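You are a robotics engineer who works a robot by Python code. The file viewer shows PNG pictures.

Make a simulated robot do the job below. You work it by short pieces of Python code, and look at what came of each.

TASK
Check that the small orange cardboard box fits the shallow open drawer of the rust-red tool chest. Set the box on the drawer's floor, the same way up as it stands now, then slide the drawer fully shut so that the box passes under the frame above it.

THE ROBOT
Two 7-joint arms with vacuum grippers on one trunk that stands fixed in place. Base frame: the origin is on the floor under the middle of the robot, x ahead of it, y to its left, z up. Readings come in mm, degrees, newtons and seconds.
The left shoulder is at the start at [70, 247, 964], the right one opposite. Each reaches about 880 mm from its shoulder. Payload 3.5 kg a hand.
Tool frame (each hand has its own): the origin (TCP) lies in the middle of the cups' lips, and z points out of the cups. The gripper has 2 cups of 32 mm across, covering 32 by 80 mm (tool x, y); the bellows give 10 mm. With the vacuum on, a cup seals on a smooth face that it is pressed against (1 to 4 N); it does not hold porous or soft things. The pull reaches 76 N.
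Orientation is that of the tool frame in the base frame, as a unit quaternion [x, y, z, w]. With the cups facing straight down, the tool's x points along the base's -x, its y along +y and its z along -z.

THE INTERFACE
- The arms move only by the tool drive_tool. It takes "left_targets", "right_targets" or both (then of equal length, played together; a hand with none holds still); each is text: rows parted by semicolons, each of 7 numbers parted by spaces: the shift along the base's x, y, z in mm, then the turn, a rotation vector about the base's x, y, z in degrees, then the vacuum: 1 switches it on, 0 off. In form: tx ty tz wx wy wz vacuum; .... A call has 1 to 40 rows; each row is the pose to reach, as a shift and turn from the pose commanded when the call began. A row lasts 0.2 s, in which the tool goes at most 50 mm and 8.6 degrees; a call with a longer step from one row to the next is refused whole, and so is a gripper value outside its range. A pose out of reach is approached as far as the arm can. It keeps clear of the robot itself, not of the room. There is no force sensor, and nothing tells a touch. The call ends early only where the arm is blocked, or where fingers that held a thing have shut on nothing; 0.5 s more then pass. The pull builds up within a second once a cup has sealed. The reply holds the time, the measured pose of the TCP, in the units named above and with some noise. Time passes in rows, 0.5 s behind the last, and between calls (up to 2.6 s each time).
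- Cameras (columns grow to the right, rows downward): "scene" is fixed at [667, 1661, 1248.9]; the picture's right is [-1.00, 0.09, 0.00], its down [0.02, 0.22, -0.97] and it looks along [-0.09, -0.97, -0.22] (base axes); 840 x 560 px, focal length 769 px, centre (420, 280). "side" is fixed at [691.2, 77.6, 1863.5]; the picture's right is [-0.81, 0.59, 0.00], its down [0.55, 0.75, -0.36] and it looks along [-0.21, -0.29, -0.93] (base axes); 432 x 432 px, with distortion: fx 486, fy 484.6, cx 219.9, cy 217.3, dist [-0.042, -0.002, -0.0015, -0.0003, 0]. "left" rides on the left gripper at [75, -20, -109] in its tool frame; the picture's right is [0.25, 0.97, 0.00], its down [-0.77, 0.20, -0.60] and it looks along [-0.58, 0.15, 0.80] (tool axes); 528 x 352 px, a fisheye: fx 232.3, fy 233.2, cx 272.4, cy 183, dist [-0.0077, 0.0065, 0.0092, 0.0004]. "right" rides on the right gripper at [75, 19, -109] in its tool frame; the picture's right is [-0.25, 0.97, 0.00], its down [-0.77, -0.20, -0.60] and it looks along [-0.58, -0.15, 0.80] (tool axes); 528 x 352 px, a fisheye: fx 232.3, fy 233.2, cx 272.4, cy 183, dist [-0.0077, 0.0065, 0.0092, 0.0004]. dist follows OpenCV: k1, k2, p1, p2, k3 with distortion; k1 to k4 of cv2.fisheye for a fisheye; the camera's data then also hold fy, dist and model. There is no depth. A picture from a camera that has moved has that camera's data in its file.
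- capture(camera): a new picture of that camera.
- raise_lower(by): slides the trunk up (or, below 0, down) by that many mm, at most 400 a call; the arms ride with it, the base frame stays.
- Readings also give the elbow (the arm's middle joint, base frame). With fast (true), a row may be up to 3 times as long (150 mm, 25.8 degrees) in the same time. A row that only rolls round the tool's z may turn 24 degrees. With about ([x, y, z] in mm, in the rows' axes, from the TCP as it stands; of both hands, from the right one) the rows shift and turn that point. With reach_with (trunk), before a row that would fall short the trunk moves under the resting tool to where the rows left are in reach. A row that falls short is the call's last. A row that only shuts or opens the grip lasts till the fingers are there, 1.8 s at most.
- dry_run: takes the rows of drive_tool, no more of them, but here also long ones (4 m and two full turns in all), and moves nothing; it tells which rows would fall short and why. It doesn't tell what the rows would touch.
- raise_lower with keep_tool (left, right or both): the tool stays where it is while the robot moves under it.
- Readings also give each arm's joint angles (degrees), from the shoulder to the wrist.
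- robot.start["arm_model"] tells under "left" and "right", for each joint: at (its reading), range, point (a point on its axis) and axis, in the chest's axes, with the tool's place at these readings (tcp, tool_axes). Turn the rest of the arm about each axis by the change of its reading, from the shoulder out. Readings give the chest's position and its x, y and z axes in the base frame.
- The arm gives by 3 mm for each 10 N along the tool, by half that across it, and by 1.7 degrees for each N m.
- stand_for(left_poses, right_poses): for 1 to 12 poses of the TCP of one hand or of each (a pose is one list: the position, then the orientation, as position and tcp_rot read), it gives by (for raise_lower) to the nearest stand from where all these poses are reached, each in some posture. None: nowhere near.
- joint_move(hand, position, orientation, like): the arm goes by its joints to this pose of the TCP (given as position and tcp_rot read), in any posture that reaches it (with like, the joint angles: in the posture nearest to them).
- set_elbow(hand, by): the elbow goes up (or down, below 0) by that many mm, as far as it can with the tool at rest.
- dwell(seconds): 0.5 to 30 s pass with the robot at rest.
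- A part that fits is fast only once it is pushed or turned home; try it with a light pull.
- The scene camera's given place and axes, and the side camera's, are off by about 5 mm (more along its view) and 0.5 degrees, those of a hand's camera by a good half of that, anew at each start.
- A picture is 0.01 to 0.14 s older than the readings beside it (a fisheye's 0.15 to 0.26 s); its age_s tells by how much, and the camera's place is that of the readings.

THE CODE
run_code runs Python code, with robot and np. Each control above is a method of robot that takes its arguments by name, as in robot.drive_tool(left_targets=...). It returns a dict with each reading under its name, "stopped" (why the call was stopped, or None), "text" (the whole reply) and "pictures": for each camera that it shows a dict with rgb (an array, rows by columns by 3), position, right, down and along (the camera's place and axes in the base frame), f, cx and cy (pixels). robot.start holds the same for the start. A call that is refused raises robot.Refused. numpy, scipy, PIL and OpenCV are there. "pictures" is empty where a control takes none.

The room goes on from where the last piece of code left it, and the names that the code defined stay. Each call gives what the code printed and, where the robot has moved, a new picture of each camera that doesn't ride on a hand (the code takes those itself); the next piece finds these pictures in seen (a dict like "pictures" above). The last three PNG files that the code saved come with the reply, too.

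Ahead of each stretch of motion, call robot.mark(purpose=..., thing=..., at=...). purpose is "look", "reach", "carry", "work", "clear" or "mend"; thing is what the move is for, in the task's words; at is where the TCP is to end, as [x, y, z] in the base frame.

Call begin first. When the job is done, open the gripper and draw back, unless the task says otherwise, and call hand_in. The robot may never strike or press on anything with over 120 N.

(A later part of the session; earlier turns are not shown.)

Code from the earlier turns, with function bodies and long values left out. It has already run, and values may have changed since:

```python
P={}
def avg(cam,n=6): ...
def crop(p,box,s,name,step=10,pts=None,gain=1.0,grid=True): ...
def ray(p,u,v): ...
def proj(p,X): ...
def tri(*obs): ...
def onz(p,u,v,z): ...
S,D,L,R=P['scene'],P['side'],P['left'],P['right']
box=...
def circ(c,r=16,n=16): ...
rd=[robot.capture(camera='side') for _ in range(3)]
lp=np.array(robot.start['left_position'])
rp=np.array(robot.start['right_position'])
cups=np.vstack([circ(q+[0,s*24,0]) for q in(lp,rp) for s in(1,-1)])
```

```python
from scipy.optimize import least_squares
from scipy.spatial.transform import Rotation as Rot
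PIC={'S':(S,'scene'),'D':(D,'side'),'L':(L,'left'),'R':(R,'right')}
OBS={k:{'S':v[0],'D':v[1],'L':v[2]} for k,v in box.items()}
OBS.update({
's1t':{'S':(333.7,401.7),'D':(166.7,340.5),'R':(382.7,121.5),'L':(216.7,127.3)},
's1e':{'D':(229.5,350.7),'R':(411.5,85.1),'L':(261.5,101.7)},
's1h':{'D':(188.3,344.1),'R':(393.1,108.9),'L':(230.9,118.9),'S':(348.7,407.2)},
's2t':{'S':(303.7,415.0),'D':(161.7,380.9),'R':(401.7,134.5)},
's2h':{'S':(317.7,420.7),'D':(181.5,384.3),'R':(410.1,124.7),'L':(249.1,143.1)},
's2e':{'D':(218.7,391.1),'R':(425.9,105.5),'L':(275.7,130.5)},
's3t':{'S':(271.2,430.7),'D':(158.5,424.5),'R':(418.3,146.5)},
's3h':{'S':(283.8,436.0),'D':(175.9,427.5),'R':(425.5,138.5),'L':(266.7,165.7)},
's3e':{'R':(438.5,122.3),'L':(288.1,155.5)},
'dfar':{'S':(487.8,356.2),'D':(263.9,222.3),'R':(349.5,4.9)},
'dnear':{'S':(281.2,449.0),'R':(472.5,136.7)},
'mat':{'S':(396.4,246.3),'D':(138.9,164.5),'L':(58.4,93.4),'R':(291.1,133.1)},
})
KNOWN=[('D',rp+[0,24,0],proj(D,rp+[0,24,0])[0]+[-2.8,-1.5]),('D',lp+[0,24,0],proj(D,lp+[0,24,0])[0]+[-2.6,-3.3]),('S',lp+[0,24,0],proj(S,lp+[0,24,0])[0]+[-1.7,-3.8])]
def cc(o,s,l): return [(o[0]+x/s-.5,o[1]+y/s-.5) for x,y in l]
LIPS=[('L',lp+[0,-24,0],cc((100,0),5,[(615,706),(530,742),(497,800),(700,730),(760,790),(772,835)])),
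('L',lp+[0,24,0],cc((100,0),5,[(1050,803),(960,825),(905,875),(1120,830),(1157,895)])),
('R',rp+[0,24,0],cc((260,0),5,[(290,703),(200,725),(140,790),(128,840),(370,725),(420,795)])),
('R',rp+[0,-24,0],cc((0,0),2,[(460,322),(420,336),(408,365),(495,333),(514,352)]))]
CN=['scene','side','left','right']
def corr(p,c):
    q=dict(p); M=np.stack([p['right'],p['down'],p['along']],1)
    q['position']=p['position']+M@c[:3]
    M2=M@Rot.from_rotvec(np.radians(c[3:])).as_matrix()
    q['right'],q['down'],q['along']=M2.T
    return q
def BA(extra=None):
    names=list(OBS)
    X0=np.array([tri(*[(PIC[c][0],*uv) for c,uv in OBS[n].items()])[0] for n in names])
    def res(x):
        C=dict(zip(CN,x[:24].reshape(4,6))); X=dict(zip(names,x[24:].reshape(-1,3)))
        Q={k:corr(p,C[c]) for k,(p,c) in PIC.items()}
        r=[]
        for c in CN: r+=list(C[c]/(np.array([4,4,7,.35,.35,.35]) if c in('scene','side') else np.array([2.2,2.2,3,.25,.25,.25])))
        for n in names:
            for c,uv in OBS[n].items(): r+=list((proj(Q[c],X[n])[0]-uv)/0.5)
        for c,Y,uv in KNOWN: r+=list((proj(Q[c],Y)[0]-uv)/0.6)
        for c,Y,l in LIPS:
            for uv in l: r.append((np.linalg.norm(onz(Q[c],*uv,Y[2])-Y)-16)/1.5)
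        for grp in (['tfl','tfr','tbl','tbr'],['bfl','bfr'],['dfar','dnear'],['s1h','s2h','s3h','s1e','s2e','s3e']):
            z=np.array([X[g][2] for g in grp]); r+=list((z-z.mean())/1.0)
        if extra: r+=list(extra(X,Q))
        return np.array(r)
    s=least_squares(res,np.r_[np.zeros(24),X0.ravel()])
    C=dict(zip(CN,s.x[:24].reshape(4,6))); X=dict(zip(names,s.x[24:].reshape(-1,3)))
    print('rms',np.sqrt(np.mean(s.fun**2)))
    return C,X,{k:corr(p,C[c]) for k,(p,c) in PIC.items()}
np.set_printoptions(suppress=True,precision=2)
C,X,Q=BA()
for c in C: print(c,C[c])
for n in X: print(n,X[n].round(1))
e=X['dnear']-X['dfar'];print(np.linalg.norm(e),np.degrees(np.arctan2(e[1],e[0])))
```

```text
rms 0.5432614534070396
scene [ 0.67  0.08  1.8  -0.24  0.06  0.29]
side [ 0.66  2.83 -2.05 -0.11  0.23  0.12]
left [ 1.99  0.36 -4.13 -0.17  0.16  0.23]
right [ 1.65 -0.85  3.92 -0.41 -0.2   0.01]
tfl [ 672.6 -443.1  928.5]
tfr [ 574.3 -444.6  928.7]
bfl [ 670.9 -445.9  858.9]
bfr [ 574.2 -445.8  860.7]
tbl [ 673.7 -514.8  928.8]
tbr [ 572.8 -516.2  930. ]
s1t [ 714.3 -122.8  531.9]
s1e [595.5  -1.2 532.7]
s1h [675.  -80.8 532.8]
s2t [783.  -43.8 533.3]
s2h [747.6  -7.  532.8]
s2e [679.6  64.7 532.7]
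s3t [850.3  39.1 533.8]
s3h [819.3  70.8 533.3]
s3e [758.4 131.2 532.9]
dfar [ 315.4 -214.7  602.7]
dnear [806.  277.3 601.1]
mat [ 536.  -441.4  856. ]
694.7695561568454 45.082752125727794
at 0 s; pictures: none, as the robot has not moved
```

```python
ang=np.radians(45.0); A=np.array([np.cos(ang),np.sin(ang),0]); N=np.array([-np.sin(ang),np.cos(ang),0]); Z=np.array([0,0,1.])
def ch(X): return np.array([X@A,X@N,X[2]])
def w(a,n,z): return a*A+n*N+z*Z
def onp(p,u,v,nrm,dv):
    o,d=ray(p,u,v); return o+d*(dv-o@nrm)/(d@nrm)
for n in X: print(n,ch(X[n]).round(1))
s=Q['S']
for nm,xy in dict(updrawer_botcorner=(122,471),updrawer_topcorner=(108,303),front_bot=(695,950),front_top_out=(688,724),front_top_in=(650,709),lowdrawer_top=(138,712)).items():
    print(nm,ch(onp(s,*cc((170,330),6,[xy])[0],A,766)).round(1))
for nm,xy in dict(wall_top_f=(645,708),wall_top_b=(165,499),wall_bot_f=(655,905),wall_bot_b=(170,677)).items():
    print(nm,ch(onp(s,*cc((170,330),6,[xy])[0],A,757)).round(1))
for nm,xy in dict(farwall_top=(420,372),farwall_top2=(880,487),farwall_floor=(415,527),farwall_floor2=(640,592),up_bot=(362,314),front_bot=(980,685),handle_top=(1014,510),handle_bot=(1014,552),h3_top=(390,197),h3_bot=(390,234)).items():
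    print(nm,[ch(onp(s,*cc((350,290),7,[xy])[0],A,a)).round(1) for a in (70,80,88)])
d=Q['D']
for nm,xy,z in [('walltop',(240,128),595),('walltop',(695,190),595),('wallfloor',(275,175),526),('wallfloor',(690,228),526),('handle',(775,202),595),('handle',(655,1205),595),('front out',(738,166),602),('front in',(706,164),602),('front out',(608,1205),602),('front in',(571,1205),602)]:
    print(nm,ch(onz(d,*cc((120,190),5,[xy])[0],z)).round(1))
for nm,xy,z in [('h1',(990,580),815),('topfront',(893,410),858),('topfront',(790,805),858)]:
    print(nm,ch(onz(d,*cc((50,120),9,[xy])[0],z)).round(1))
crop(S,(175,385,245,455),14,'a.png',gain=2.2)
crop(S,(350,315,430,375),14,'b.png',gain=2.2)
```

```text
tfl [ 162.3 -788.9  928.5]
tfr [  91.7 -720.4  928.7]
bfl [ 159.1 -789.7  858.9]
bfr [  90.8 -721.3  860.7]
tbl [ 112.4 -840.4  928.8]
tbr [  40. -770.  930.]
s1t [ 418.3 -591.9  531.9]
s1e [ 420.3 -421.9  532.7]
s1h [ 420.1 -534.4  532.8]
s2t [ 522.7 -584.6  533.3]
s2h [ 523.7 -533.6  532.8]
s2e [ 526.3 -434.7  532.7]
s3t [ 628.9 -573.6  533.8]
s3h [ 629.4 -529.3  533.3]
s3e [ 629.  -443.5  532.9]
dfar [  71.3 -374.9  602.7]
dnear [ 766.  -373.9  601.1]
mat [  66.9 -691.1  856. ]
updrawer_botcorner [ 766.  -672.2  606.5]
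updrawer_topcorner [ 766.  -672.9  670.2]
front_bot [ 766.  -366.8  521.2]
front_top_out [ 766.  -364.8  600.7]
front_top_in [ 766.  -383.3  600.3]
lowdrawer_top [ 766.  -674.   512.3]
wall_top_f [ 757.  -396.9  593.3]
wall_top_b [ 757.  -660.4  595.9]
wall_bot_f [ 757.  -396.9  523.5]
wall_bot_b [ 757.  -665.7  525.2]
farwall_top [array([  70. , -642.4,  586.2]), array([  80. , -633.9,  590.4]), array([  88. , -627.1,  593.8])]
farwall_top2 [array([  70. , -415.4,  586.4]), array([  80. , -408.3,  590.6]), array([  88. , -402.6,  594. ])]
farwall_floor [array([  70. , -645.8,  519.8]), array([  80. , -637.2,  524.4]), array([  88. , -630.4,  528.1])]
farwall_floor2 [array([  70. , -529.9,  518.5]), array([  80. , -522.1,  523.1]), array([  88. , -515.8,  526.8])]
up_bot [array([  70. , -673.1,  604.7]), array([  80. , -664.3,  608.7]), array([  88. , -657.3,  612. ])]
front_bot [array([  70. , -368.6,  518.7]), array([  80. , -361.8,  523.3]), array([  88. , -356.4,  527. ])]
handle_top [array([  70. , -354.8,  590.5]), array([  80. , -348.1,  594.7]), array([  88. , -342.7,  598.1])]
handle_bot [array([  70. , -354.5,  574.3]), array([  80. , -347.8,  578.5]), array([  88. , -342.4,  582. ])]
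h3_top [array([  70. , -657.5,  656.6]), array([  80. , -648.9,  660.4]), array([  88. , -641.9,  663.4])]
h3_bot [array([  70. , -657.7,  641.2]), array([  80., -649.,  645.]), array([  88. , -642.1,  648.1])]
walltop [  85.7 -645.6  595. ]
walltop [  84.7 -389.3  595. ]
wallfloor [  86.7 -631.4  526. ]
wallfloor [  83.4 -387.   526. ]
handle [  85.2 -344.6  595. ]
handle [ 606.1 -345.3  595. ]
front out [  69.7 -367.6  602. ]
front in [  71.1 -385.3  602. ]
front out [ 609.  -368.2  602. ]
front in [ 611.6 -385.7  602. ]
h1 [  90.4 -642.1  815. ]
topfront [  65.6 -667.3  858. ]
topfront [ 176.7 -670.9  858. ]
at 0 s; pictures: a.png, b.png
```

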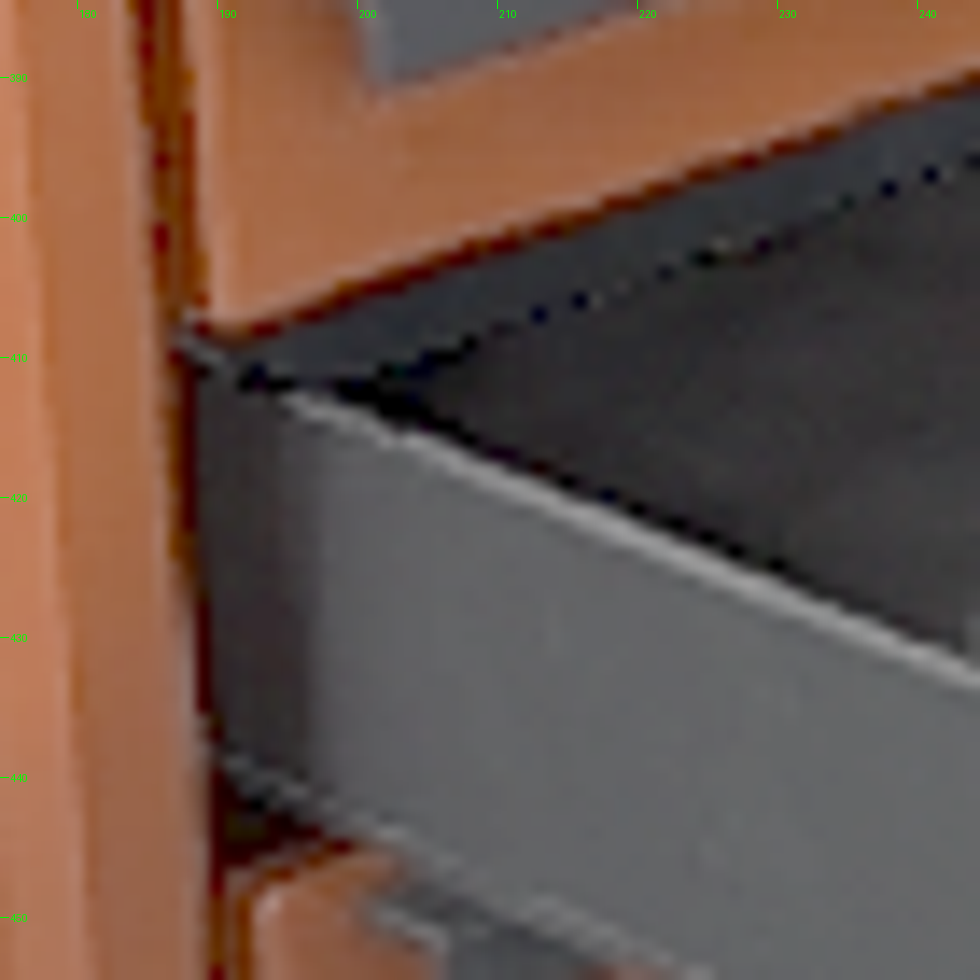

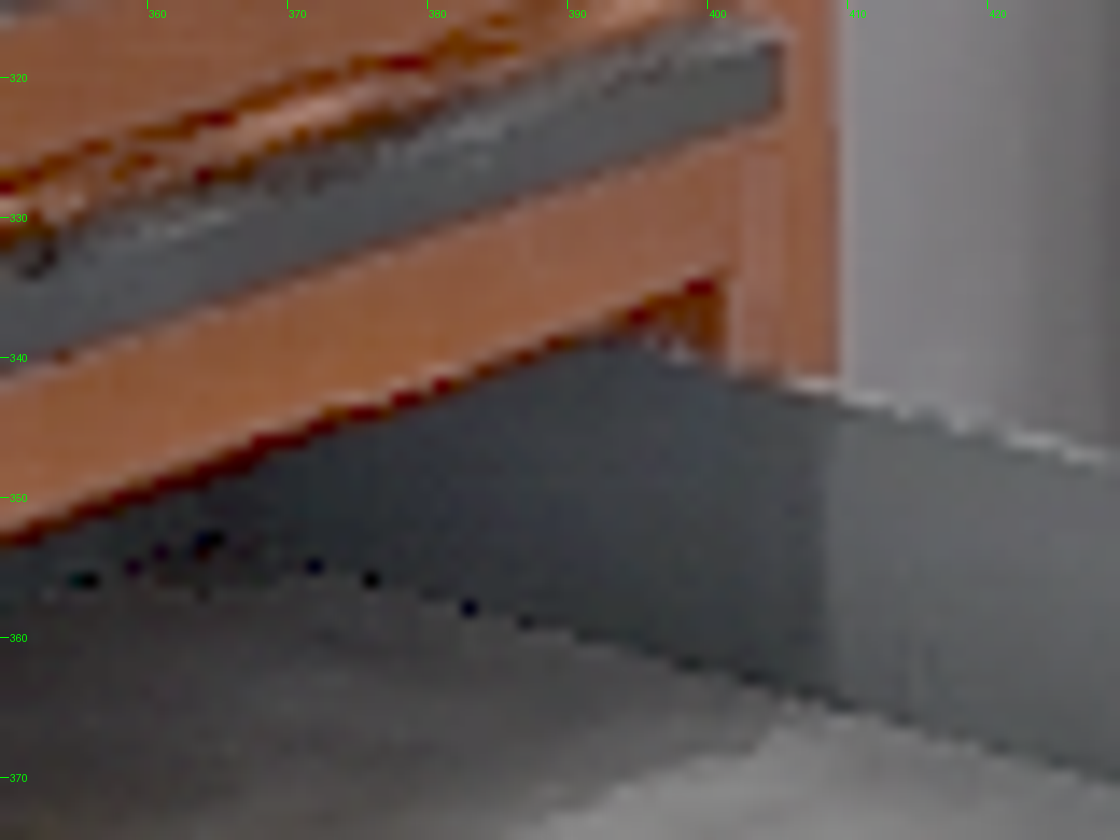

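```python
R0=Rot.from_quat([0,1,0,0])
def yaw(d): return Rot.from_euler('z',d,degrees=True)
def rows(l): return '; '.join(' '.join(f'{v:.2f}' for v in r[:6])+f' {int(r[6])}' for r in l)
bc=np.mean([X[k] for k in('tfl','tfr','tbl','tbr')],0);print(bc)
pl=w(230,-490,597)
for y1,y2 in((90,135),(90,45),(-90,-45)):
    l=[[*(bc+[0,0,50]-rp),0,0,y1,0],[*(bc-rp),0,0,y1,0],[*(bc+[0,0,50]-rp),0,0,y1,0],[*(pl+[0,0,380]-rp),0,0,y2,0],[*(pl-rp),0,0,y2,0]]
    r=robot.dry_run(right_targets=rows(l)); print(y1,y2,r['text'])
def pushR(tilt,up=False):
    z=-N*np.cos(np.radians(tilt))-Z*np.sin(np.radians(tilt)); y=A*(-1 if up else 1); x=np.cross(y,z)
    return Rot.from_matrix(np.stack([x,y,z],1))
for a in (330,418):
  for tilt in (0,10):
    q=pushR(tilt).as_quat()
    poses=[[*w(a,n,547),*q] for n in(-320,-450,-560,-685)]
    print(a,tilt,'L',robot.stand_for(left_poses=[[float(v) for v in p] for p in poses])['text'])
    print(a,tilt,'R',robot.stand_for(right_poses=[[float(v) for v in p] for p in poses])['text'])
    rv=(pushR(tilt)*R0.inv()).as_rotvec(degrees=True)
    print(robot.dry_run(left_targets=rows([[*(np.array(p[:3])-lp),*rv,0] for p in poses]))['text'])
```

```text
[ 623.34 -479.66  928.98]
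90 135 right hand would fall short: row 4 (row 4: the arm would meet the robot's body; short by 86.0 mm and 12.0 degrees; another posture of the arm reaches the last pose; with reach_with the robot looks for a place from which the rows are in reach)
90 45 every row is in reach
-90 -45 every row is in reach
330 0 L by: -300.0
330 0 R by: None
left hand would fall short: row 4 (row 4: the arm would meet the robot's body; short by 99.0 mm and 0.0 degrees; the last pose is in reach with the trunk moved by -150.0 mm; with reach_with the robot looks for a place from which the rows are in reach)
330 10 L by: -300.0
330 10 R by: None
left hand would fall short: row 4 (row 4: the arm would meet the robot's body; short by 66.0 mm and 0.0 degrees; the last pose is in reach with the trunk moved by -250.0 mm; with reach_with the robot looks for a place from which the rows are in reach)
418 0 L by: -400.0
418 0 R by: None
left hand would fall short: row 4 (row 4: the arm is stretched; short by 101.0 mm and 0.0 degrees; the last pose is in reach with the trunk moved by -200.0 mm; with reach_with the robot looks for a place from which the rows are in reach)
418 10 L by: -300.0
418 10 R by: None
left hand would fall short: row 4 (row 4: the arm is stretched; short by 89.0 mm and 0.0 degrees; the last pose is in reach with the trunk moved by -150.0 mm; with reach_with the robot looks for a place from which the rows are in reach)
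at 0 s; pictures: scene, side
```

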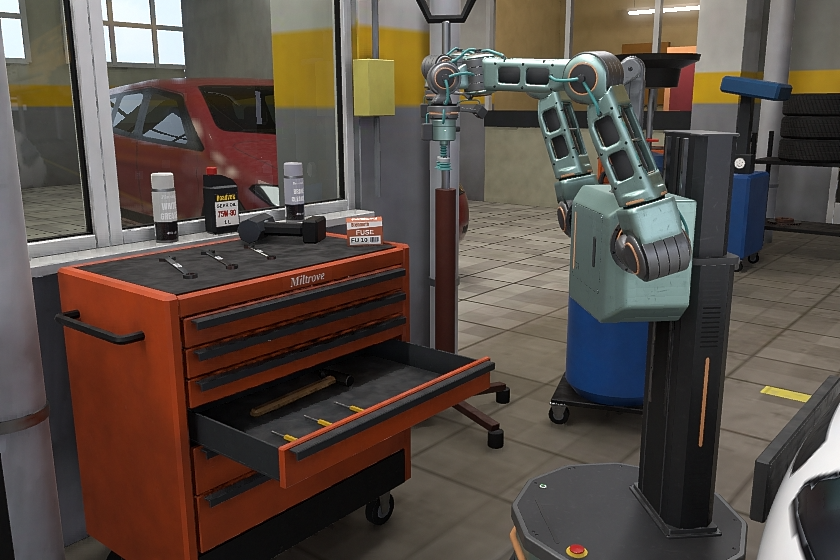

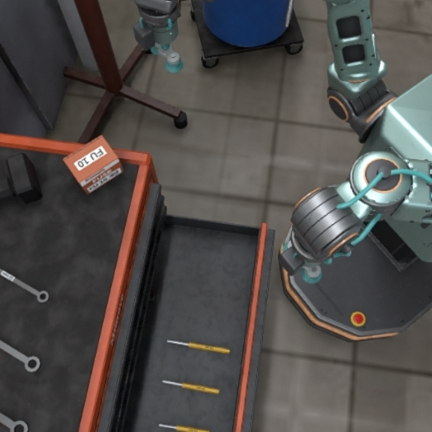

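```python
from scipy.interpolate import CubicSpline, PchipInterpolator
CMD={'left':[lp.copy(),R0],'right':[rp.copy(),R0]}
def prof(n,ramp=3):
    v=np.array([min(1,(i+.7)/ramp,(n-i-.3)/ramp) for i in range(n)]); return np.cumsum(v)/v.sum()
def bez(pts,s):
    pts=np.array(pts,float); t=np.linspace(0,1,400)[:,None]
    from math import comb
    n=len(pts)-1; c=sum(comb(n,i)*t**i*(1-t)**(n-i)*pts[i] for i in range(n+1))
    l=np.r_[0,np.cumsum(np.linalg.norm(np.diff(c,axis=0),axis=1))]; l/=max(l[-1],1e-9)
    return np.stack([np.interp(s,l,c[:,k]) for k in range(3)],1)
def slerp(Ra,Rb,s): 
    rv=(Rb*Ra.inv()).as_rotvec(); return [Rot.from_rotvec(rv*t)*Ra for t in s]
def mk(hand,ps,Rs,vac):
    p0,r0=CMD[hand]; vac=np.broadcast_to(vac,len(ps))
    return rows([[*(p-p0),*(r*r0.inv()).as_rotvec(degrees=True),v] for p,r,v in zip(ps,Rs,vac)])
def go(dry=False,**k):
    args={h+'_targets':mk(h,*v) for h,v in k.items()}
    if dry: 
        r=robot.dry_run(**args); print(r['text']); return r
    r=robot.drive_tool(**args)
    for h,v in k.items(): CMD[h]=[np.array(v[0][-1],float),v[1][-1]]
    print(r['stopped']); print(r['text']); return r
Rg=yaw(-89.2)*R0
pre=bc+[0,0,45]
s=prof(14); ps=bez([rp,[pre[0]-20,pre[1],1090],pre],s); Rs=slerp(R0,Rg,s)
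if 'every row' in go(dry=True,right=(ps,Rs,0))['text']:
    robot.mark(purpose='reach',thing='small orange cardboard box',at=[float(v) for v in bc])
    r=go(right=(ps,Rs,0))
    R1=avg('right',4); S1=avg('scene',4); D1=avg('side',3)
    top=np.array([X[k] for k in box])
    crop(R1,(130,40,410,260),4,'a.png',pts=proj(corr(R1,C['right']),top))
    crop(S1,(320,170,420,260),10,'b.png')
```

```text
every row is in reach
None
time_s: 3.5
left_position: [459.6, -8.1, 1106.0]
left_tcp_rot: [0.0, 1.0, 0.0, 0.0]
left_joint angles: [163.9, -9.5, 41.1, 76.1, 39.2, -84.3, 2.9]
left_elbow: [189.0, 166.8, 1293.0]
right_position: [622.9, -480.7, 974.1]
right_tcp_rot: [0.702, 0.712, 0.0, -0.002]
right_joint angles: [138.6, 15.4, -21.2, 58.0, -15.2, -78.1, 78.2]
right_elbow: [317.7, -353.0, 1199.5]
right joints allow a turn about the tool's z of: [180.0, -310.0]
trunk travel left (down, up): [-460.0, 380.0]
chest position: [-0.0, -1.5, 963.4]
chest axes: [[1.0, 0.0, -0.0001], [0.0, 1.0, 0.0002], [0.0001, -0.0002, 1.0]]
at 3 s; pictures: scene, side, a.png, b.png
```

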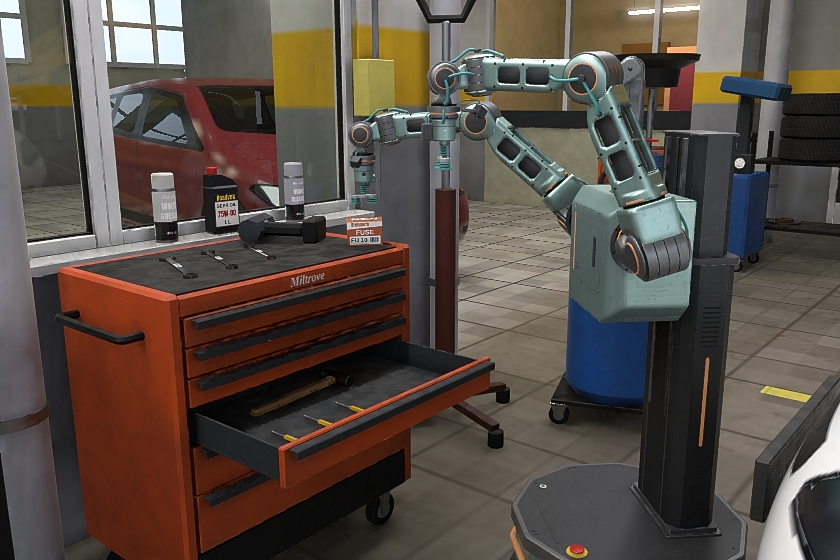

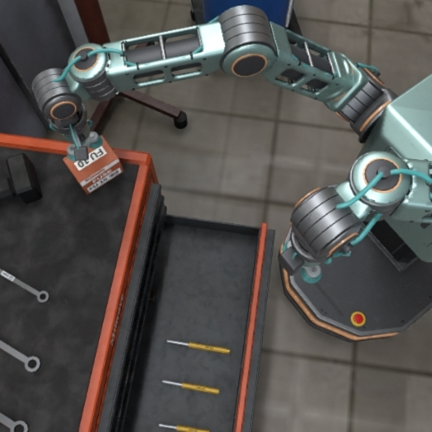

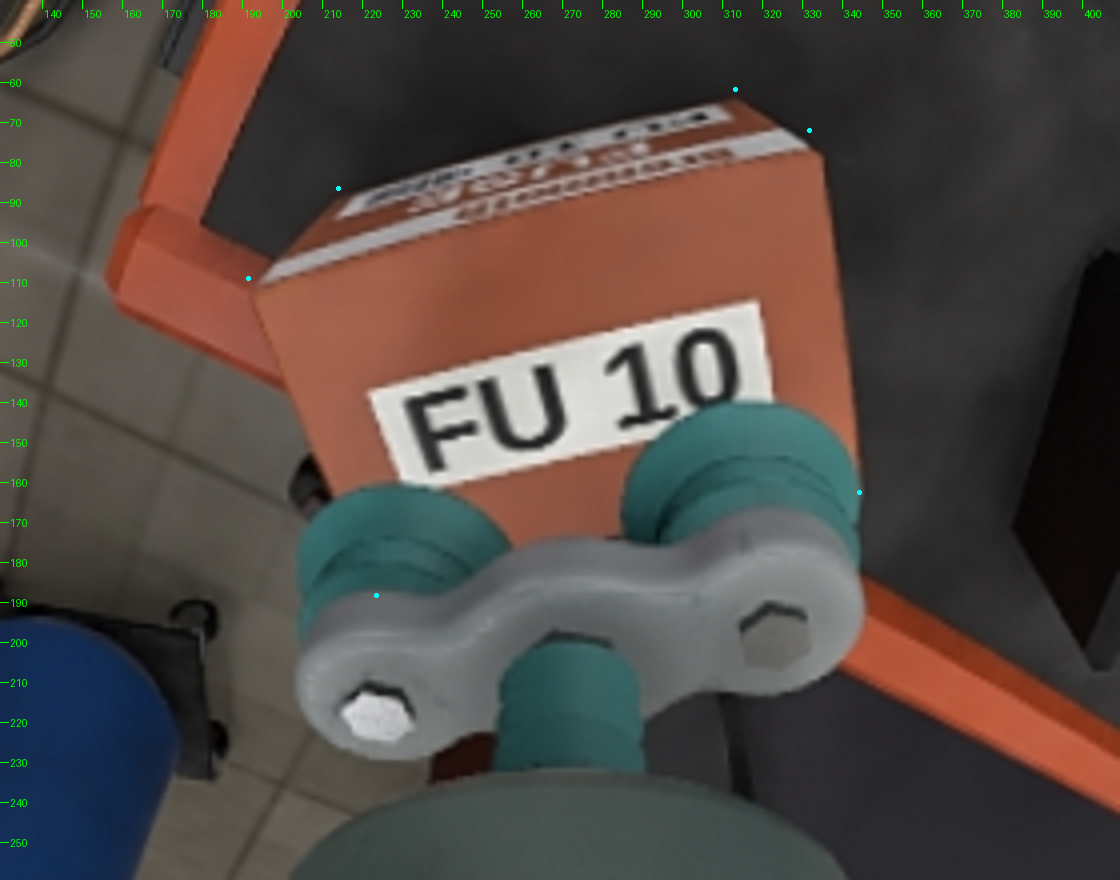

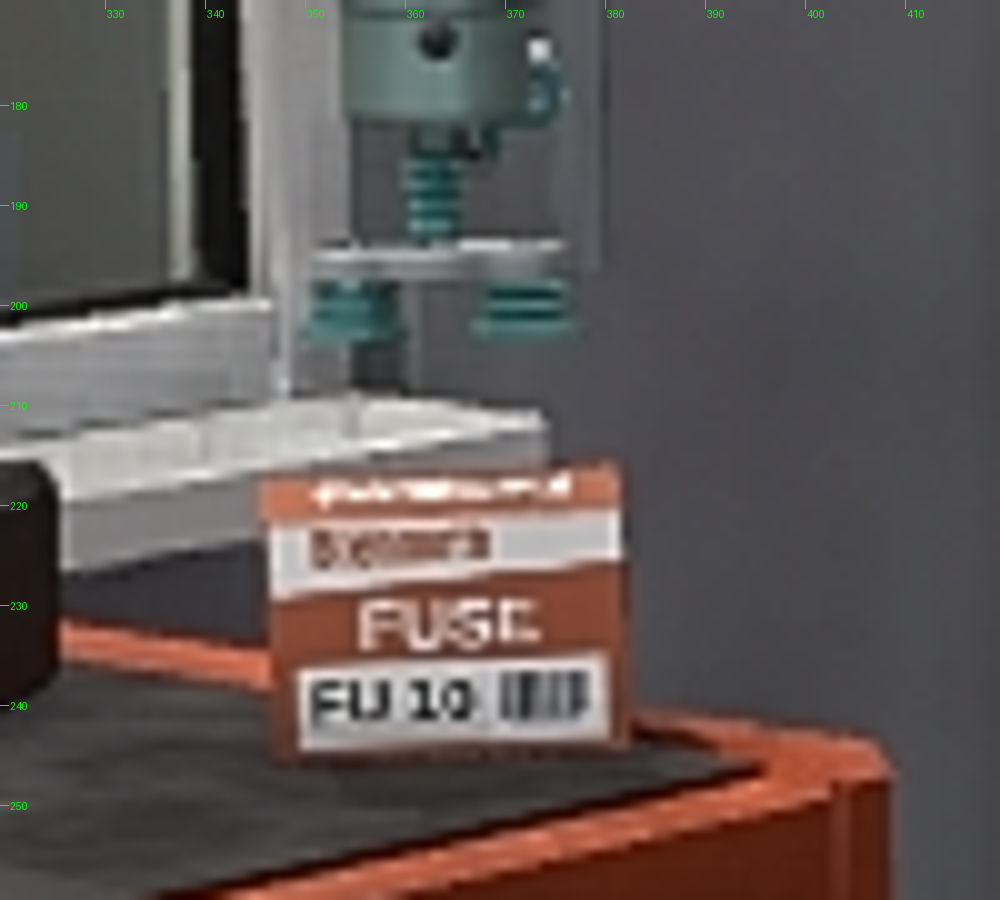

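```python
PIC['R1']=(R1,'right')
for k,xy in dict(tfl=(822,151),tfr=(250,288),bfl=(735,97),bfr=(334,198),mat=(201,223)).items(): OBS[k]['R1']=cc((130,40),4,[xy])[0]
KNOWN.append(('S',np.array(r['right_position']),np.array(cc((320,170),10,[(440,331)])[0])))
def ex(X,Q):
    return np.r_[(X['tfl']-X['bfl'])[:2],(X['tfr']-X['bfr'])[:2],(X['tfl']-X['tfr']-X['tbl']+X['tbr'])[:2]]/0.7
C,X,Q=BA(ex)
for n in X: print(n,X[n].round(1),ch(X[n]).round(1))
bc=np.mean([X[k] for k in('tfl','tfr','tbl','tbr')],0);print(bc)
e=X['tfl']-X['tfr'];print(np.degrees(np.arctan2(e[1],e[0])))
```

```text
rms 0.6634067527988432
tfl [ 673.2 -446.4  928.4] [ 160.3 -791.7  928.4]
tfr [ 573.5 -446.1  928.3] [  90.1 -721.   928.3]
bfl [ 670.9 -447.   859.1] [ 158.3 -790.5  859.1]
bfr [ 573.2 -446.7  861.5] [  89.4 -721.1  861.5]
tbl [ 672.8 -517.1  928.7] [ 110.1 -841.4  928.7]
tbr [ 572.7 -517.1  930.2] [  39.3 -770.6  930.2]
s1t [ 714.3 -123.9  531.8] [ 417.5 -592.7  531.8]
s1e [595.6  -2.  532.8] [ 419.8 -422.6  532.8]
s1h [675.  -81.8 532.8] [ 419.5 -535.2  532.8]
s2t [783.1 -45.  533.2] [ 521.9 -585.6  533.2]
s2h [747.8  -8.1 532.8] [ 523.  -534.5  532.8]
s2e [679.9  63.8 532.7] [ 525.8 -435.6  532.7]
s3t [850.6  37.8 533.8] [ 628.2 -574.7  533.8]
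s3h [819.7  69.6 533.3] [ 628.8 -530.4  533.3]
s3e [758.8 130.2 532.9] [ 628.6 -444.5  532.9]
dfar [ 315.3 -215.   602.8] [  70.9 -375.   602.8]
dnear [806.4 276.1 601. ] [ 765.4 -375.   601. ]
mat [ 535.2 -442.4  856.4] [  65.6 -691.2  856.4]
[ 623.05 -481.68  928.88]
-0.17112436332731057
at 3 s; pictures: none, as the robot has not moved
```

```python
Rg2=yaw(-90)*R0
g=np.array([623.2,-481.3,925.0]); p0=CMD['right'][0]
s=np.array([.2,.5,.74,.88,.96,1,1]); ps=p0+s[:,None]*(g-p0)
robot.mark(purpose='reach',thing='small orange cardboard box',at=[float(v) for v in g])
r=go(right=(ps,slerp(Rg,Rg2,np.minimum(1,s/.74)),[0,0,0,1,1,1,1]))
R2=avg('right',3); S2=avg('scene',4)
crop(R2,(110,20,430,290),3,'a.png')
crop(S2,(320,170,420,260),10,'b.png')
```

```text
None
time_s: 4.9
left_position: [458.7, -6.9, 1106.1]
left_tcp_rot: [0.0, 1.0, 0.0, 0.0]
left_joint angles: [163.9, -9.5, 41.1, 76.2, 39.2, -84.2, 2.9]
left_elbow: [189.7, 169.5, 1294.9]
right_position: [623.0, -480.0, 929.9]
right_tcp_rot: [0.707, 0.707, -0.004, 0.0]
right_joint angles: [136.4, 14.9, -22.1, 62.6, -14.4, -71.7, 77.7]
right_elbow: [326.1, -349.4, 1193.8]
right joints allow a turn about the tool's z of: [170.0, -310.0]
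trunk travel left (down, up): [-460.0, 380.0]
chest position: [0.1, 0.7, 963.2]
chest axes: [[1.0, 0.0, 0.0006], [0.0, 1.0, -0.0009], [-0.0006, 0.0009, 1.0]]
at 5 s; pictures: scene, side, a.png, b.png
```

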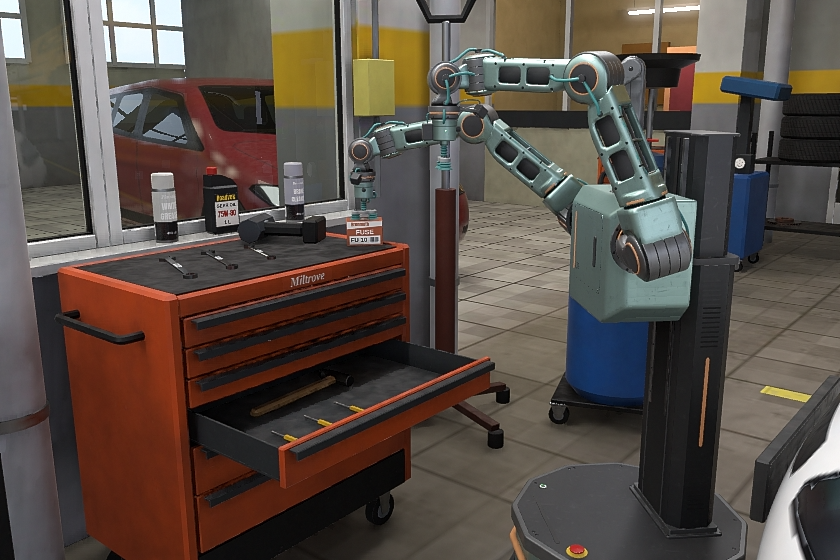

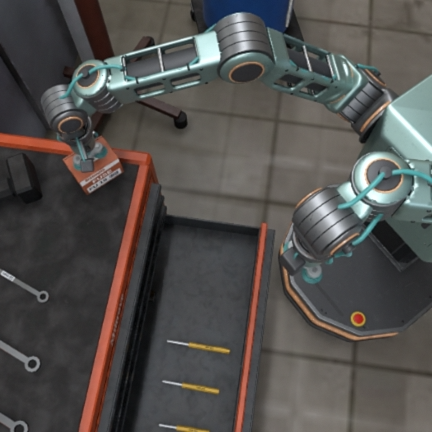

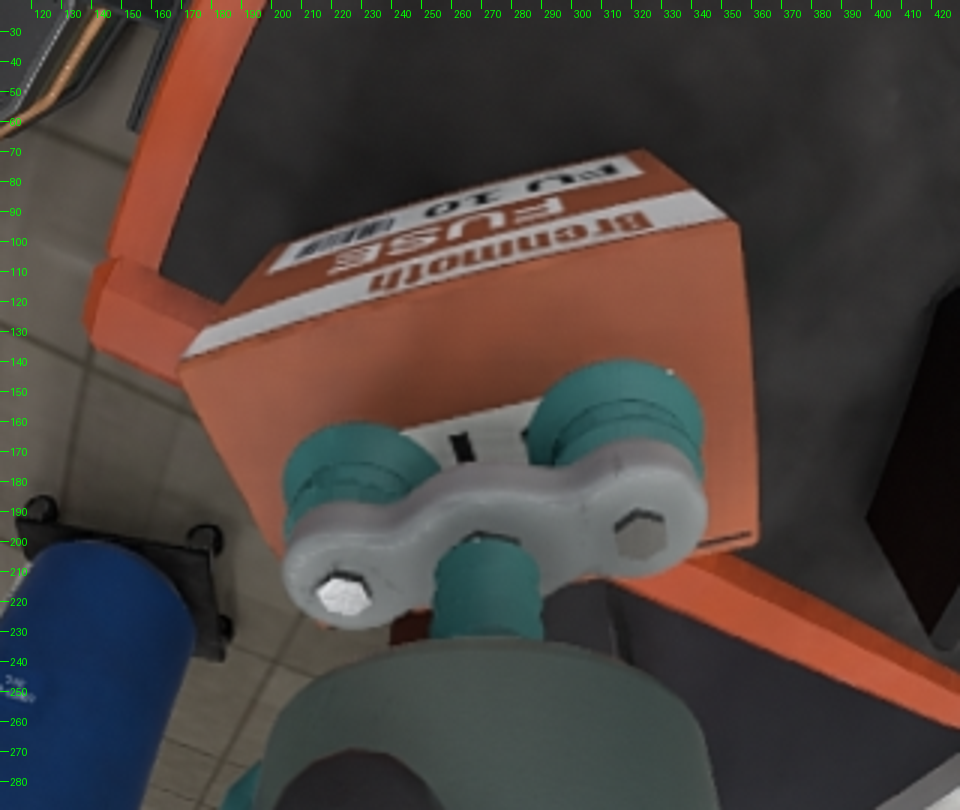

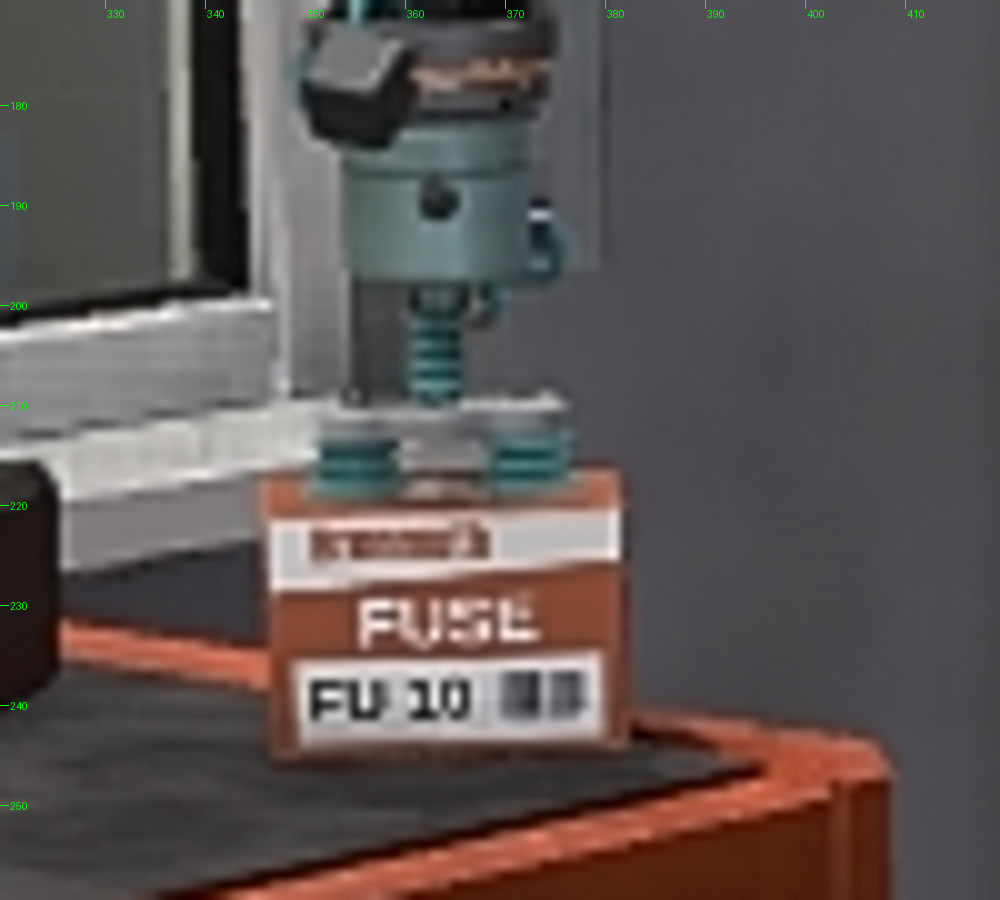

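```python
place=w(230,-490,598)
robot.mark(purpose='carry',thing='small orange cardboard box',at=[float(v) for v in place])
p0=CMD['right'][0]
up=p0+[0,0,60]+8*N+3*A
ps=bez([p0,p0+[0,0,45],up],np.array([.08,.3,.68,1]))
r=go(right=(ps,[Rg2]*4,1))
R3=avg('right',3); S3=avg('scene',4)
crop(R3,(110,20,430,290),3,'a.png')
crop(S3,(320,170,420,260),10,'b.png')
```

```text
None
time_s: 6.2
left_position: [458.7, -6.1, 1105.9]
left_tcp_rot: [0.0, 1.0, 0.0, 0.0]
left_joint angles: [163.9, -9.5, 41.1, 76.1, 39.2, -84.3, 2.9]
left_elbow: [187.3, 167.9, 1290.2]
right_position: [619.4, -473.5, 984.9]
right_tcp_rot: [0.708, 0.706, 0.0, -0.002]
right_joint angles: [140.0, 14.8, -20.6, 58.8, -13.1, -79.0, 78.0]
right_elbow: [311.5, -347.5, 1208.7]
right joints allow a turn about the tool's z of: [180.0, -320.0]
trunk travel left (down, up): [-460.0, 380.0]
chest position: [0.6, 0.2, 962.9]
chest axes: [[1.0, 0.0, 0.0], [0.0, 1.0, -0.0003], [0.0, 0.0003, 1.0]]
at 6 s; pictures: scene, side, a.png, b.png
```

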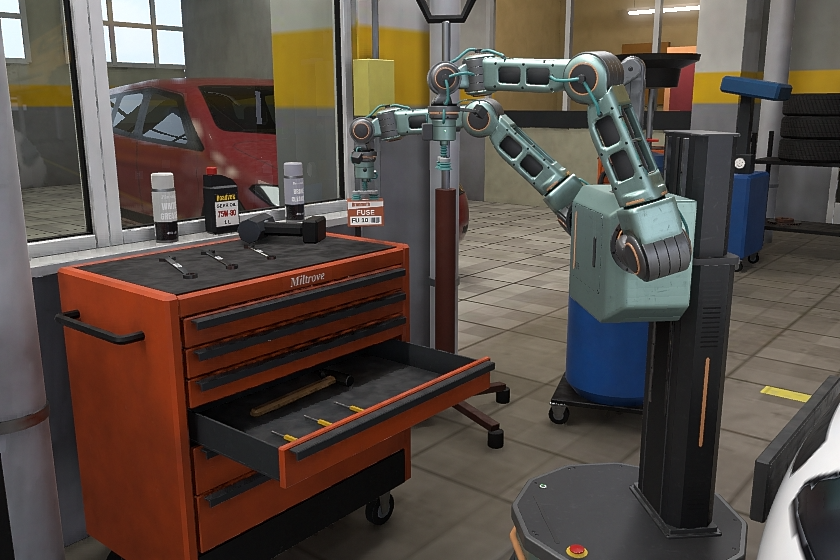

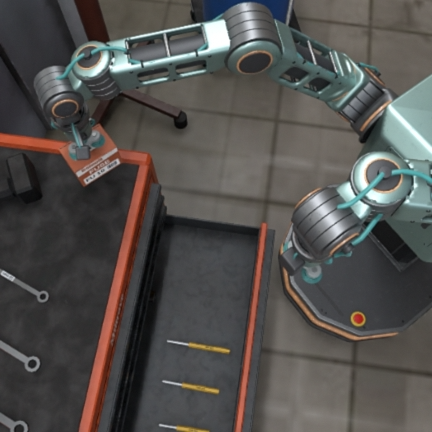

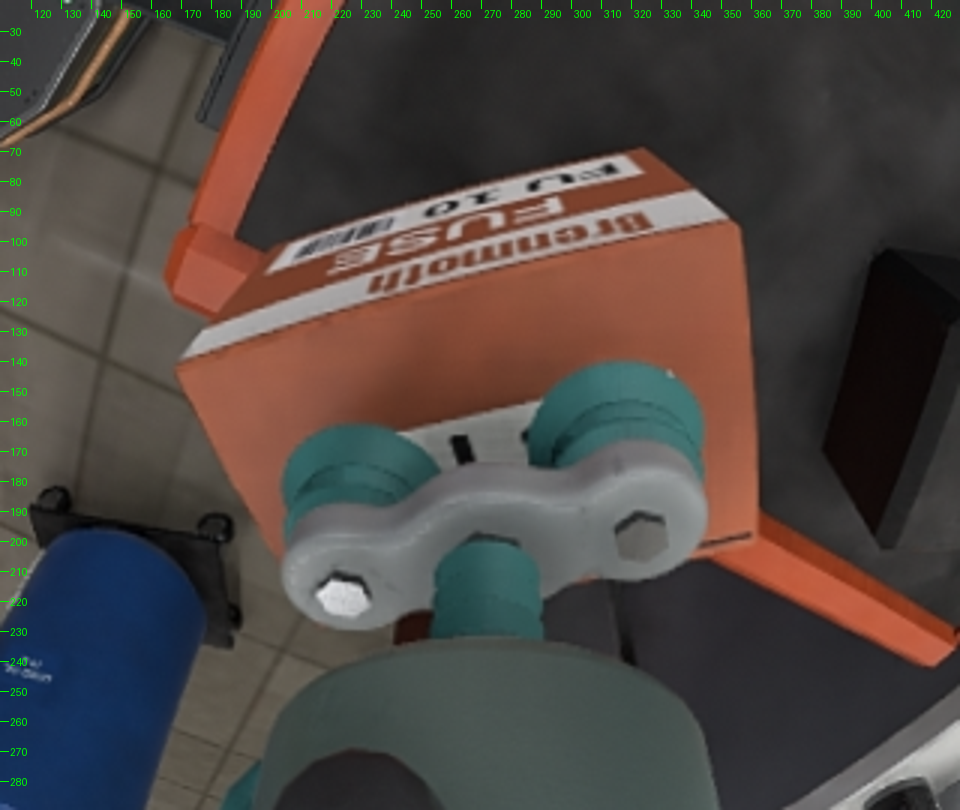

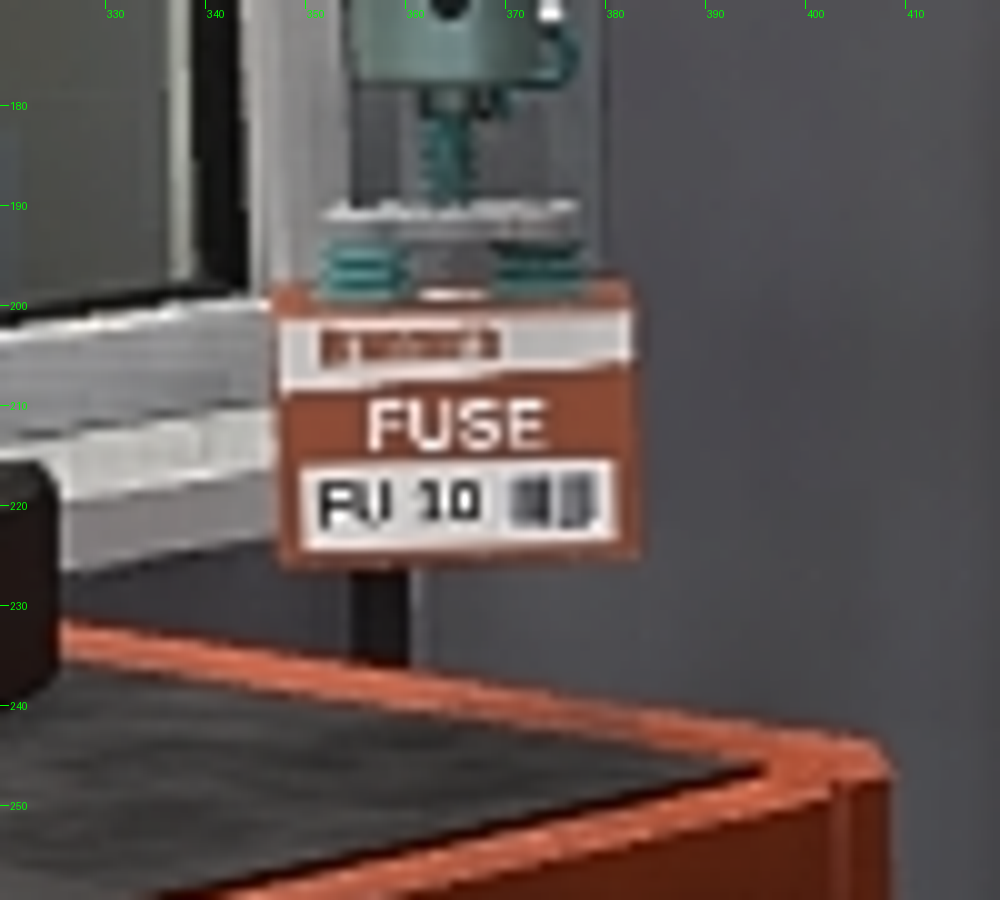

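```python
p0=CMD['right'][0]
Rp=yaw(-45)*R0
place=w(220,-495,597)
above=place+[0,0,25]
s=prof(20,3.5)
ps=bez([p0,w(140,-620,1020),w(190,-465,1040),w(220,-495,860),above],s)
Rs=slerp(Rg2,Rp,np.minimum(1,s/0.75))
for p,Rr in zip(ps,Rs):
    cs=np.array([ch(p+Rr.apply([sx*36,sy*51,72])) for sx in(1,-1) for sy in(1,-1)])
    print(ch(p).round(0),'clear',round(max(cs[:,1].min()+642,cs[:,2].min()-870)),'to left hand',round(np.linalg.norm((p-lp)[:2])))
if 'every row' in go(dry=True,right=(ps,Rs,1))['text']:
    ok=all(max(min(ch(p+Rr.apply([sx*36,sy*51,72]))[1] for sx in(1,-1) for sy in(1,-1))+642,p[2]-72-870)>30 for p,Rr in zip(ps,Rs))
    if ok:
        robot.mark(purpose='carry',thing='small orange cardboard box',at=[float(v) for v in place])
        r=go(right=(ps,Rs,1))
        R4=avg('right',3); S4=avg('scene',4)
        crop(R4,(0,0,528,352),2,'a.png',step=50)
        crop(S4,(340,290,500,420),7,'b.png',gain=1.5)
```

```text
[ 105. -766.  987.] clear 45 to left hand 485
[ 109. -749.  990.] clear 48 to left hand 469
[ 116. -723.  996.] clear 54 to left hand 442
[ 125. -688. 1001.] clear 59 to left hand 407
[ 136. -653. 1004.] clear 62 to left hand 371
[ 147. -618. 1003.] clear 61 to left hand 336
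[ 159. -585.  997.] clear 55 to left hand 301
[ 171. -554.  981.] clear 39 to left hand 268
[ 183. -530.  957.] clear 62 to left hand 242
[ 193. -513.  926.] clear 81 to left hand 223
[ 200. -504.  892.] clear 93 to left hand 210
[ 206. -498.  856.] clear 101 to left hand 202
[ 211. -495.  820.] clear 107 to left hand 197
[ 214. -494.  784.] clear 111 to left hand 194
[ 217. -494.  748.] clear 112 to left hand 193
[ 218. -494.  711.] clear 112 to left hand 192
[ 219. -495.  675.] clear 111 to left hand 192
[ 220. -495.  647.] clear 111 to left hand 192
[ 220. -495.  629.] clear 111 to left hand 192
[ 220. -495.  622.] clear 111 to left hand 192
every row is in reach
None
time_s: 10.6
left_position: [458.7, -6.4, 1105.9]
left_tcp_rot: [0.0, 1.0, 0.0, 0.0]
left_joint angles: [163.9, -9.5, 41.1, 76.2, 39.2, -84.3, 2.9]
left_elbow: [190.6, 169.9, 1290.8]
right_position: [504.2, -195.1, 621.2]
right_tcp_rot: [0.383, 0.924, -0.001, 0.001]
right_joint angles: [121.9, -10.7, -1.9, 106.4, -7.3, -15.0, 55.1]
right_elbow: [386.4, -182.7, 1124.2]
right joints allow a turn about the tool's z of: [130.0, -80.0]
trunk travel left (down, up): [-460.0, 380.0]
chest position: [-0.2, 0.1, 963.5]
chest axes: [[1.0, 0.0, 0.0], [0.0, 1.0, -0.0001], [0.0, 0.0001, 1.0]]
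at 11 s; pictures: scene, side, a.png, b.png
```

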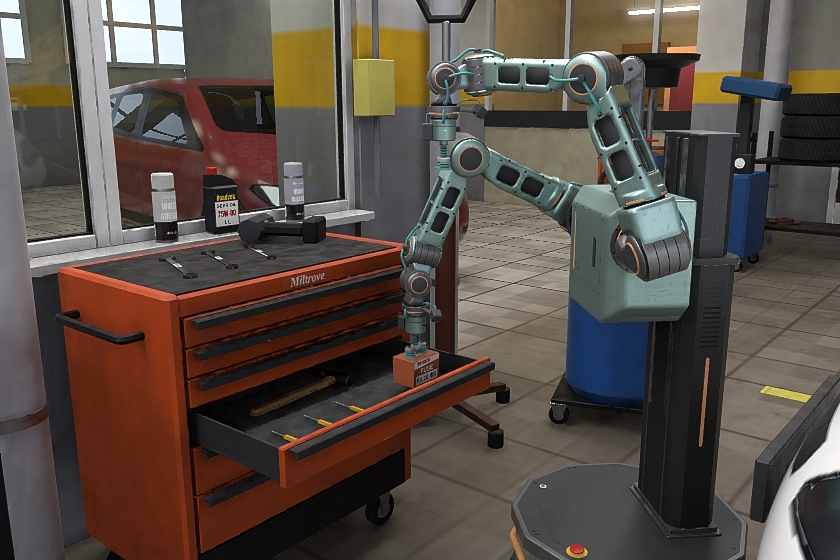

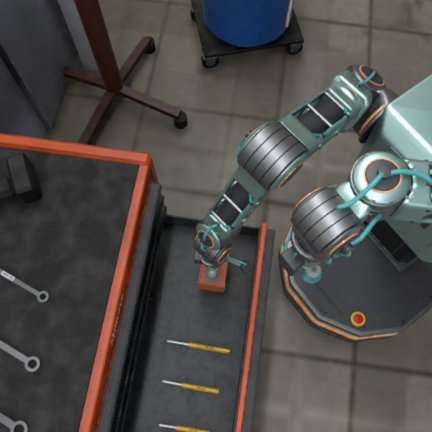

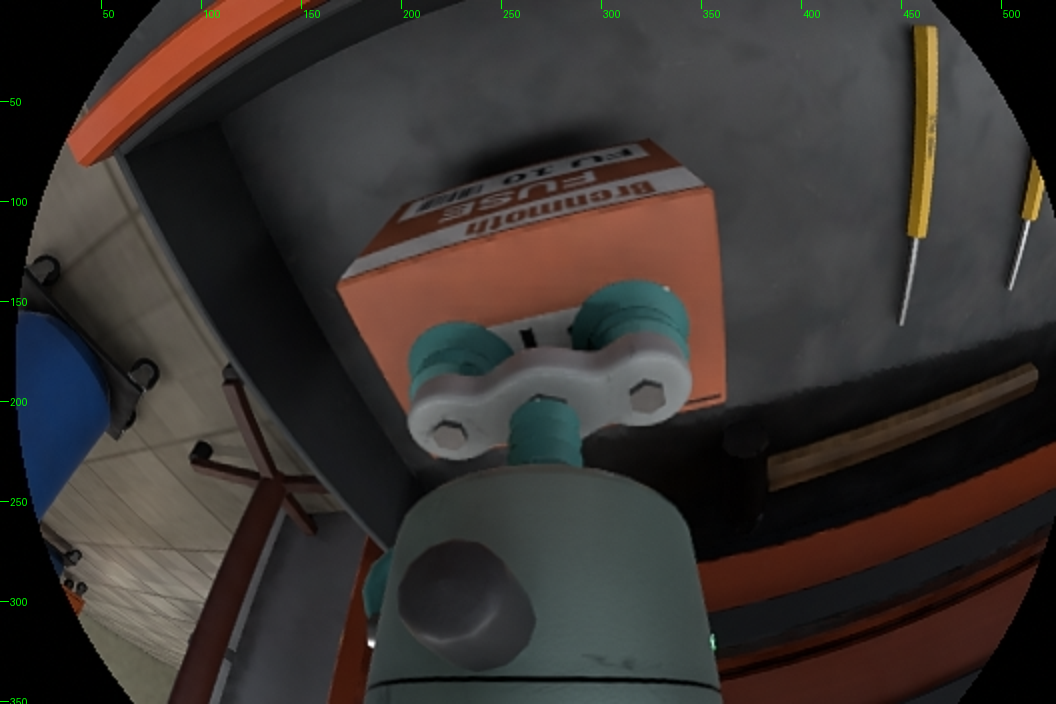

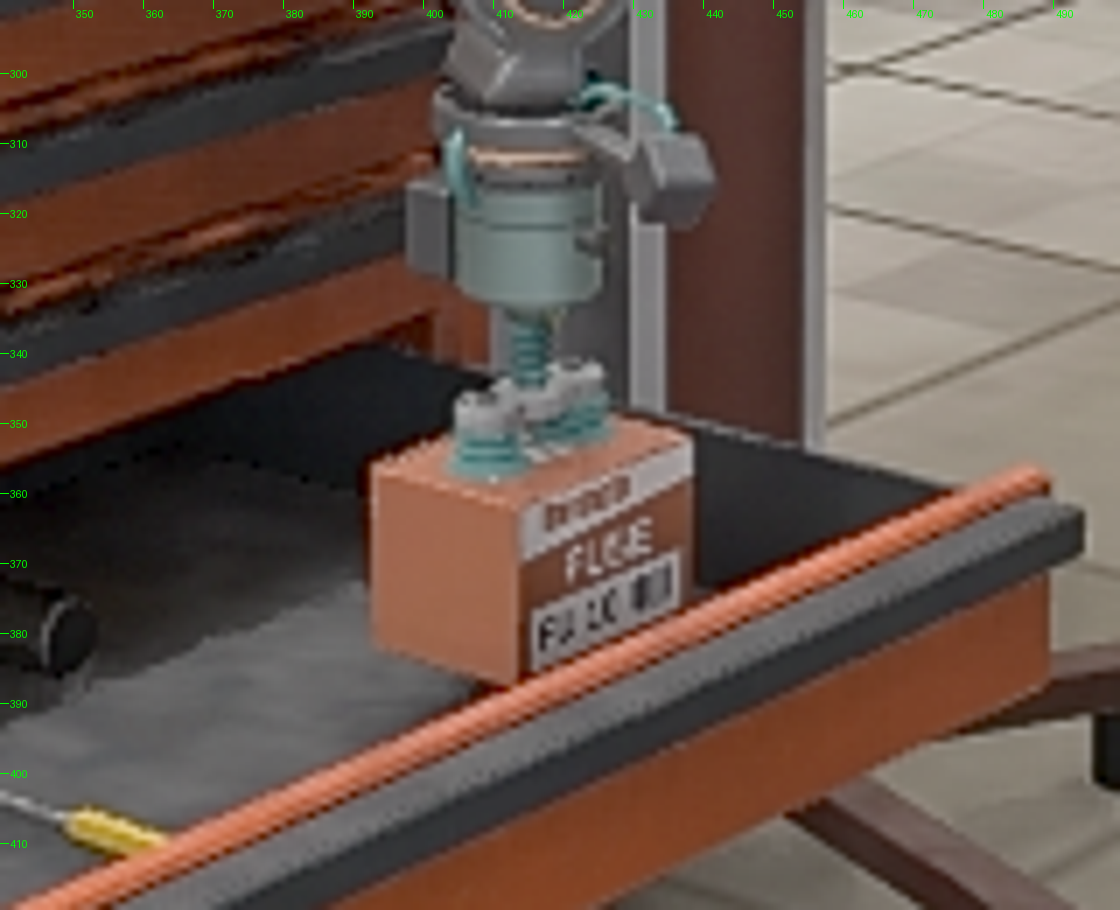

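```python
PIC['R4']=(R4,'right')
for k,xy in dict(s1t=(902,325),s1h=(917,237),s1e=(925,26),s2t=(1011,290),s2h=(1029,220)).items(): OBS[k]['R4']=cc((0,0),2,[xy])[0]
C,X,Q=BA(ex)
for n in X: print(n,ch(X[n]).round(1))
p0=CMD['right'][0]
g=w(220,-495,594)
s=np.array([.2,.48,.7,.85,.94,1]); ps=p0+s[:,None]*(g-p0)
r=go(right=(ps,[Rp]*6,1))
R5=avg('right',3); S5=avg('scene',4)
crop(R5,(0,0,528,352),2,'a.png',step=50)
crop(S5,(340,290,500,420),7,'b.png',gain=1.5)
```

```text
rms 0.6799934584319942
tfl [ 160.2 -792.1  927.1]
tfr [  89.7 -721.   927.3]
bfl [ 158.3 -790.8  857.5]
bfr [  89.2 -721.   860.1]
tbl [ 110.1 -841.7  927.4]
tbr [  39.1 -770.5  929.1]
s1t [ 418.2 -591.4  530.1]
s1e [ 419.9 -421.1  529.7]
s1h [ 419.7 -533.4  529.7]
s2t [ 522.9 -584.1  531. ]
s2h [ 524.  -532.7  530.3]
s2e [ 526.7 -434.   529.9]
s3t [ 629.2 -573.5  531.2]
s3h [ 629.9 -529.   530.6]
s3e [ 630.  -443.   530.1]
dfar [  70.7 -373.2  601.3]
dnear [ 767.  -373.4  599.1]
mat [  65.4 -690.9  855.2]
None
time_s: 12.2
left_position: [458.8, -6.4, 1105.8]
left_tcp_rot: [0.0, 1.0, 0.0, 0.0]
left_joint angles: [163.9, -9.5, 41.1, 76.2, 39.2, -84.3, 2.9]
left_elbow: [190.6, 169.9, 1290.8]
right_position: [504.4, -193.4, 594.2]
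right_tcp_rot: [0.383, 0.924, -0.001, 0.002]
right_joint angles: [117.7, -10.6, -2.0, 104.1, -6.7, -13.2, 55.2]
right_elbow: [394.2, -180.5, 1097.8]
right joints allow a turn about the tool's z of: [140.0, -80.0]
trunk travel left (down, up): [-460.0, 380.0]
chest position: [-0.1, 0.1, 963.5]
chest axes: [[1.0, 0.0, -0.0001], [0.0, 1.0, -0.0001], [0.0001, 0.0001, 1.0]]
at 12 s; pictures: scene, side, a.png, b.png
```

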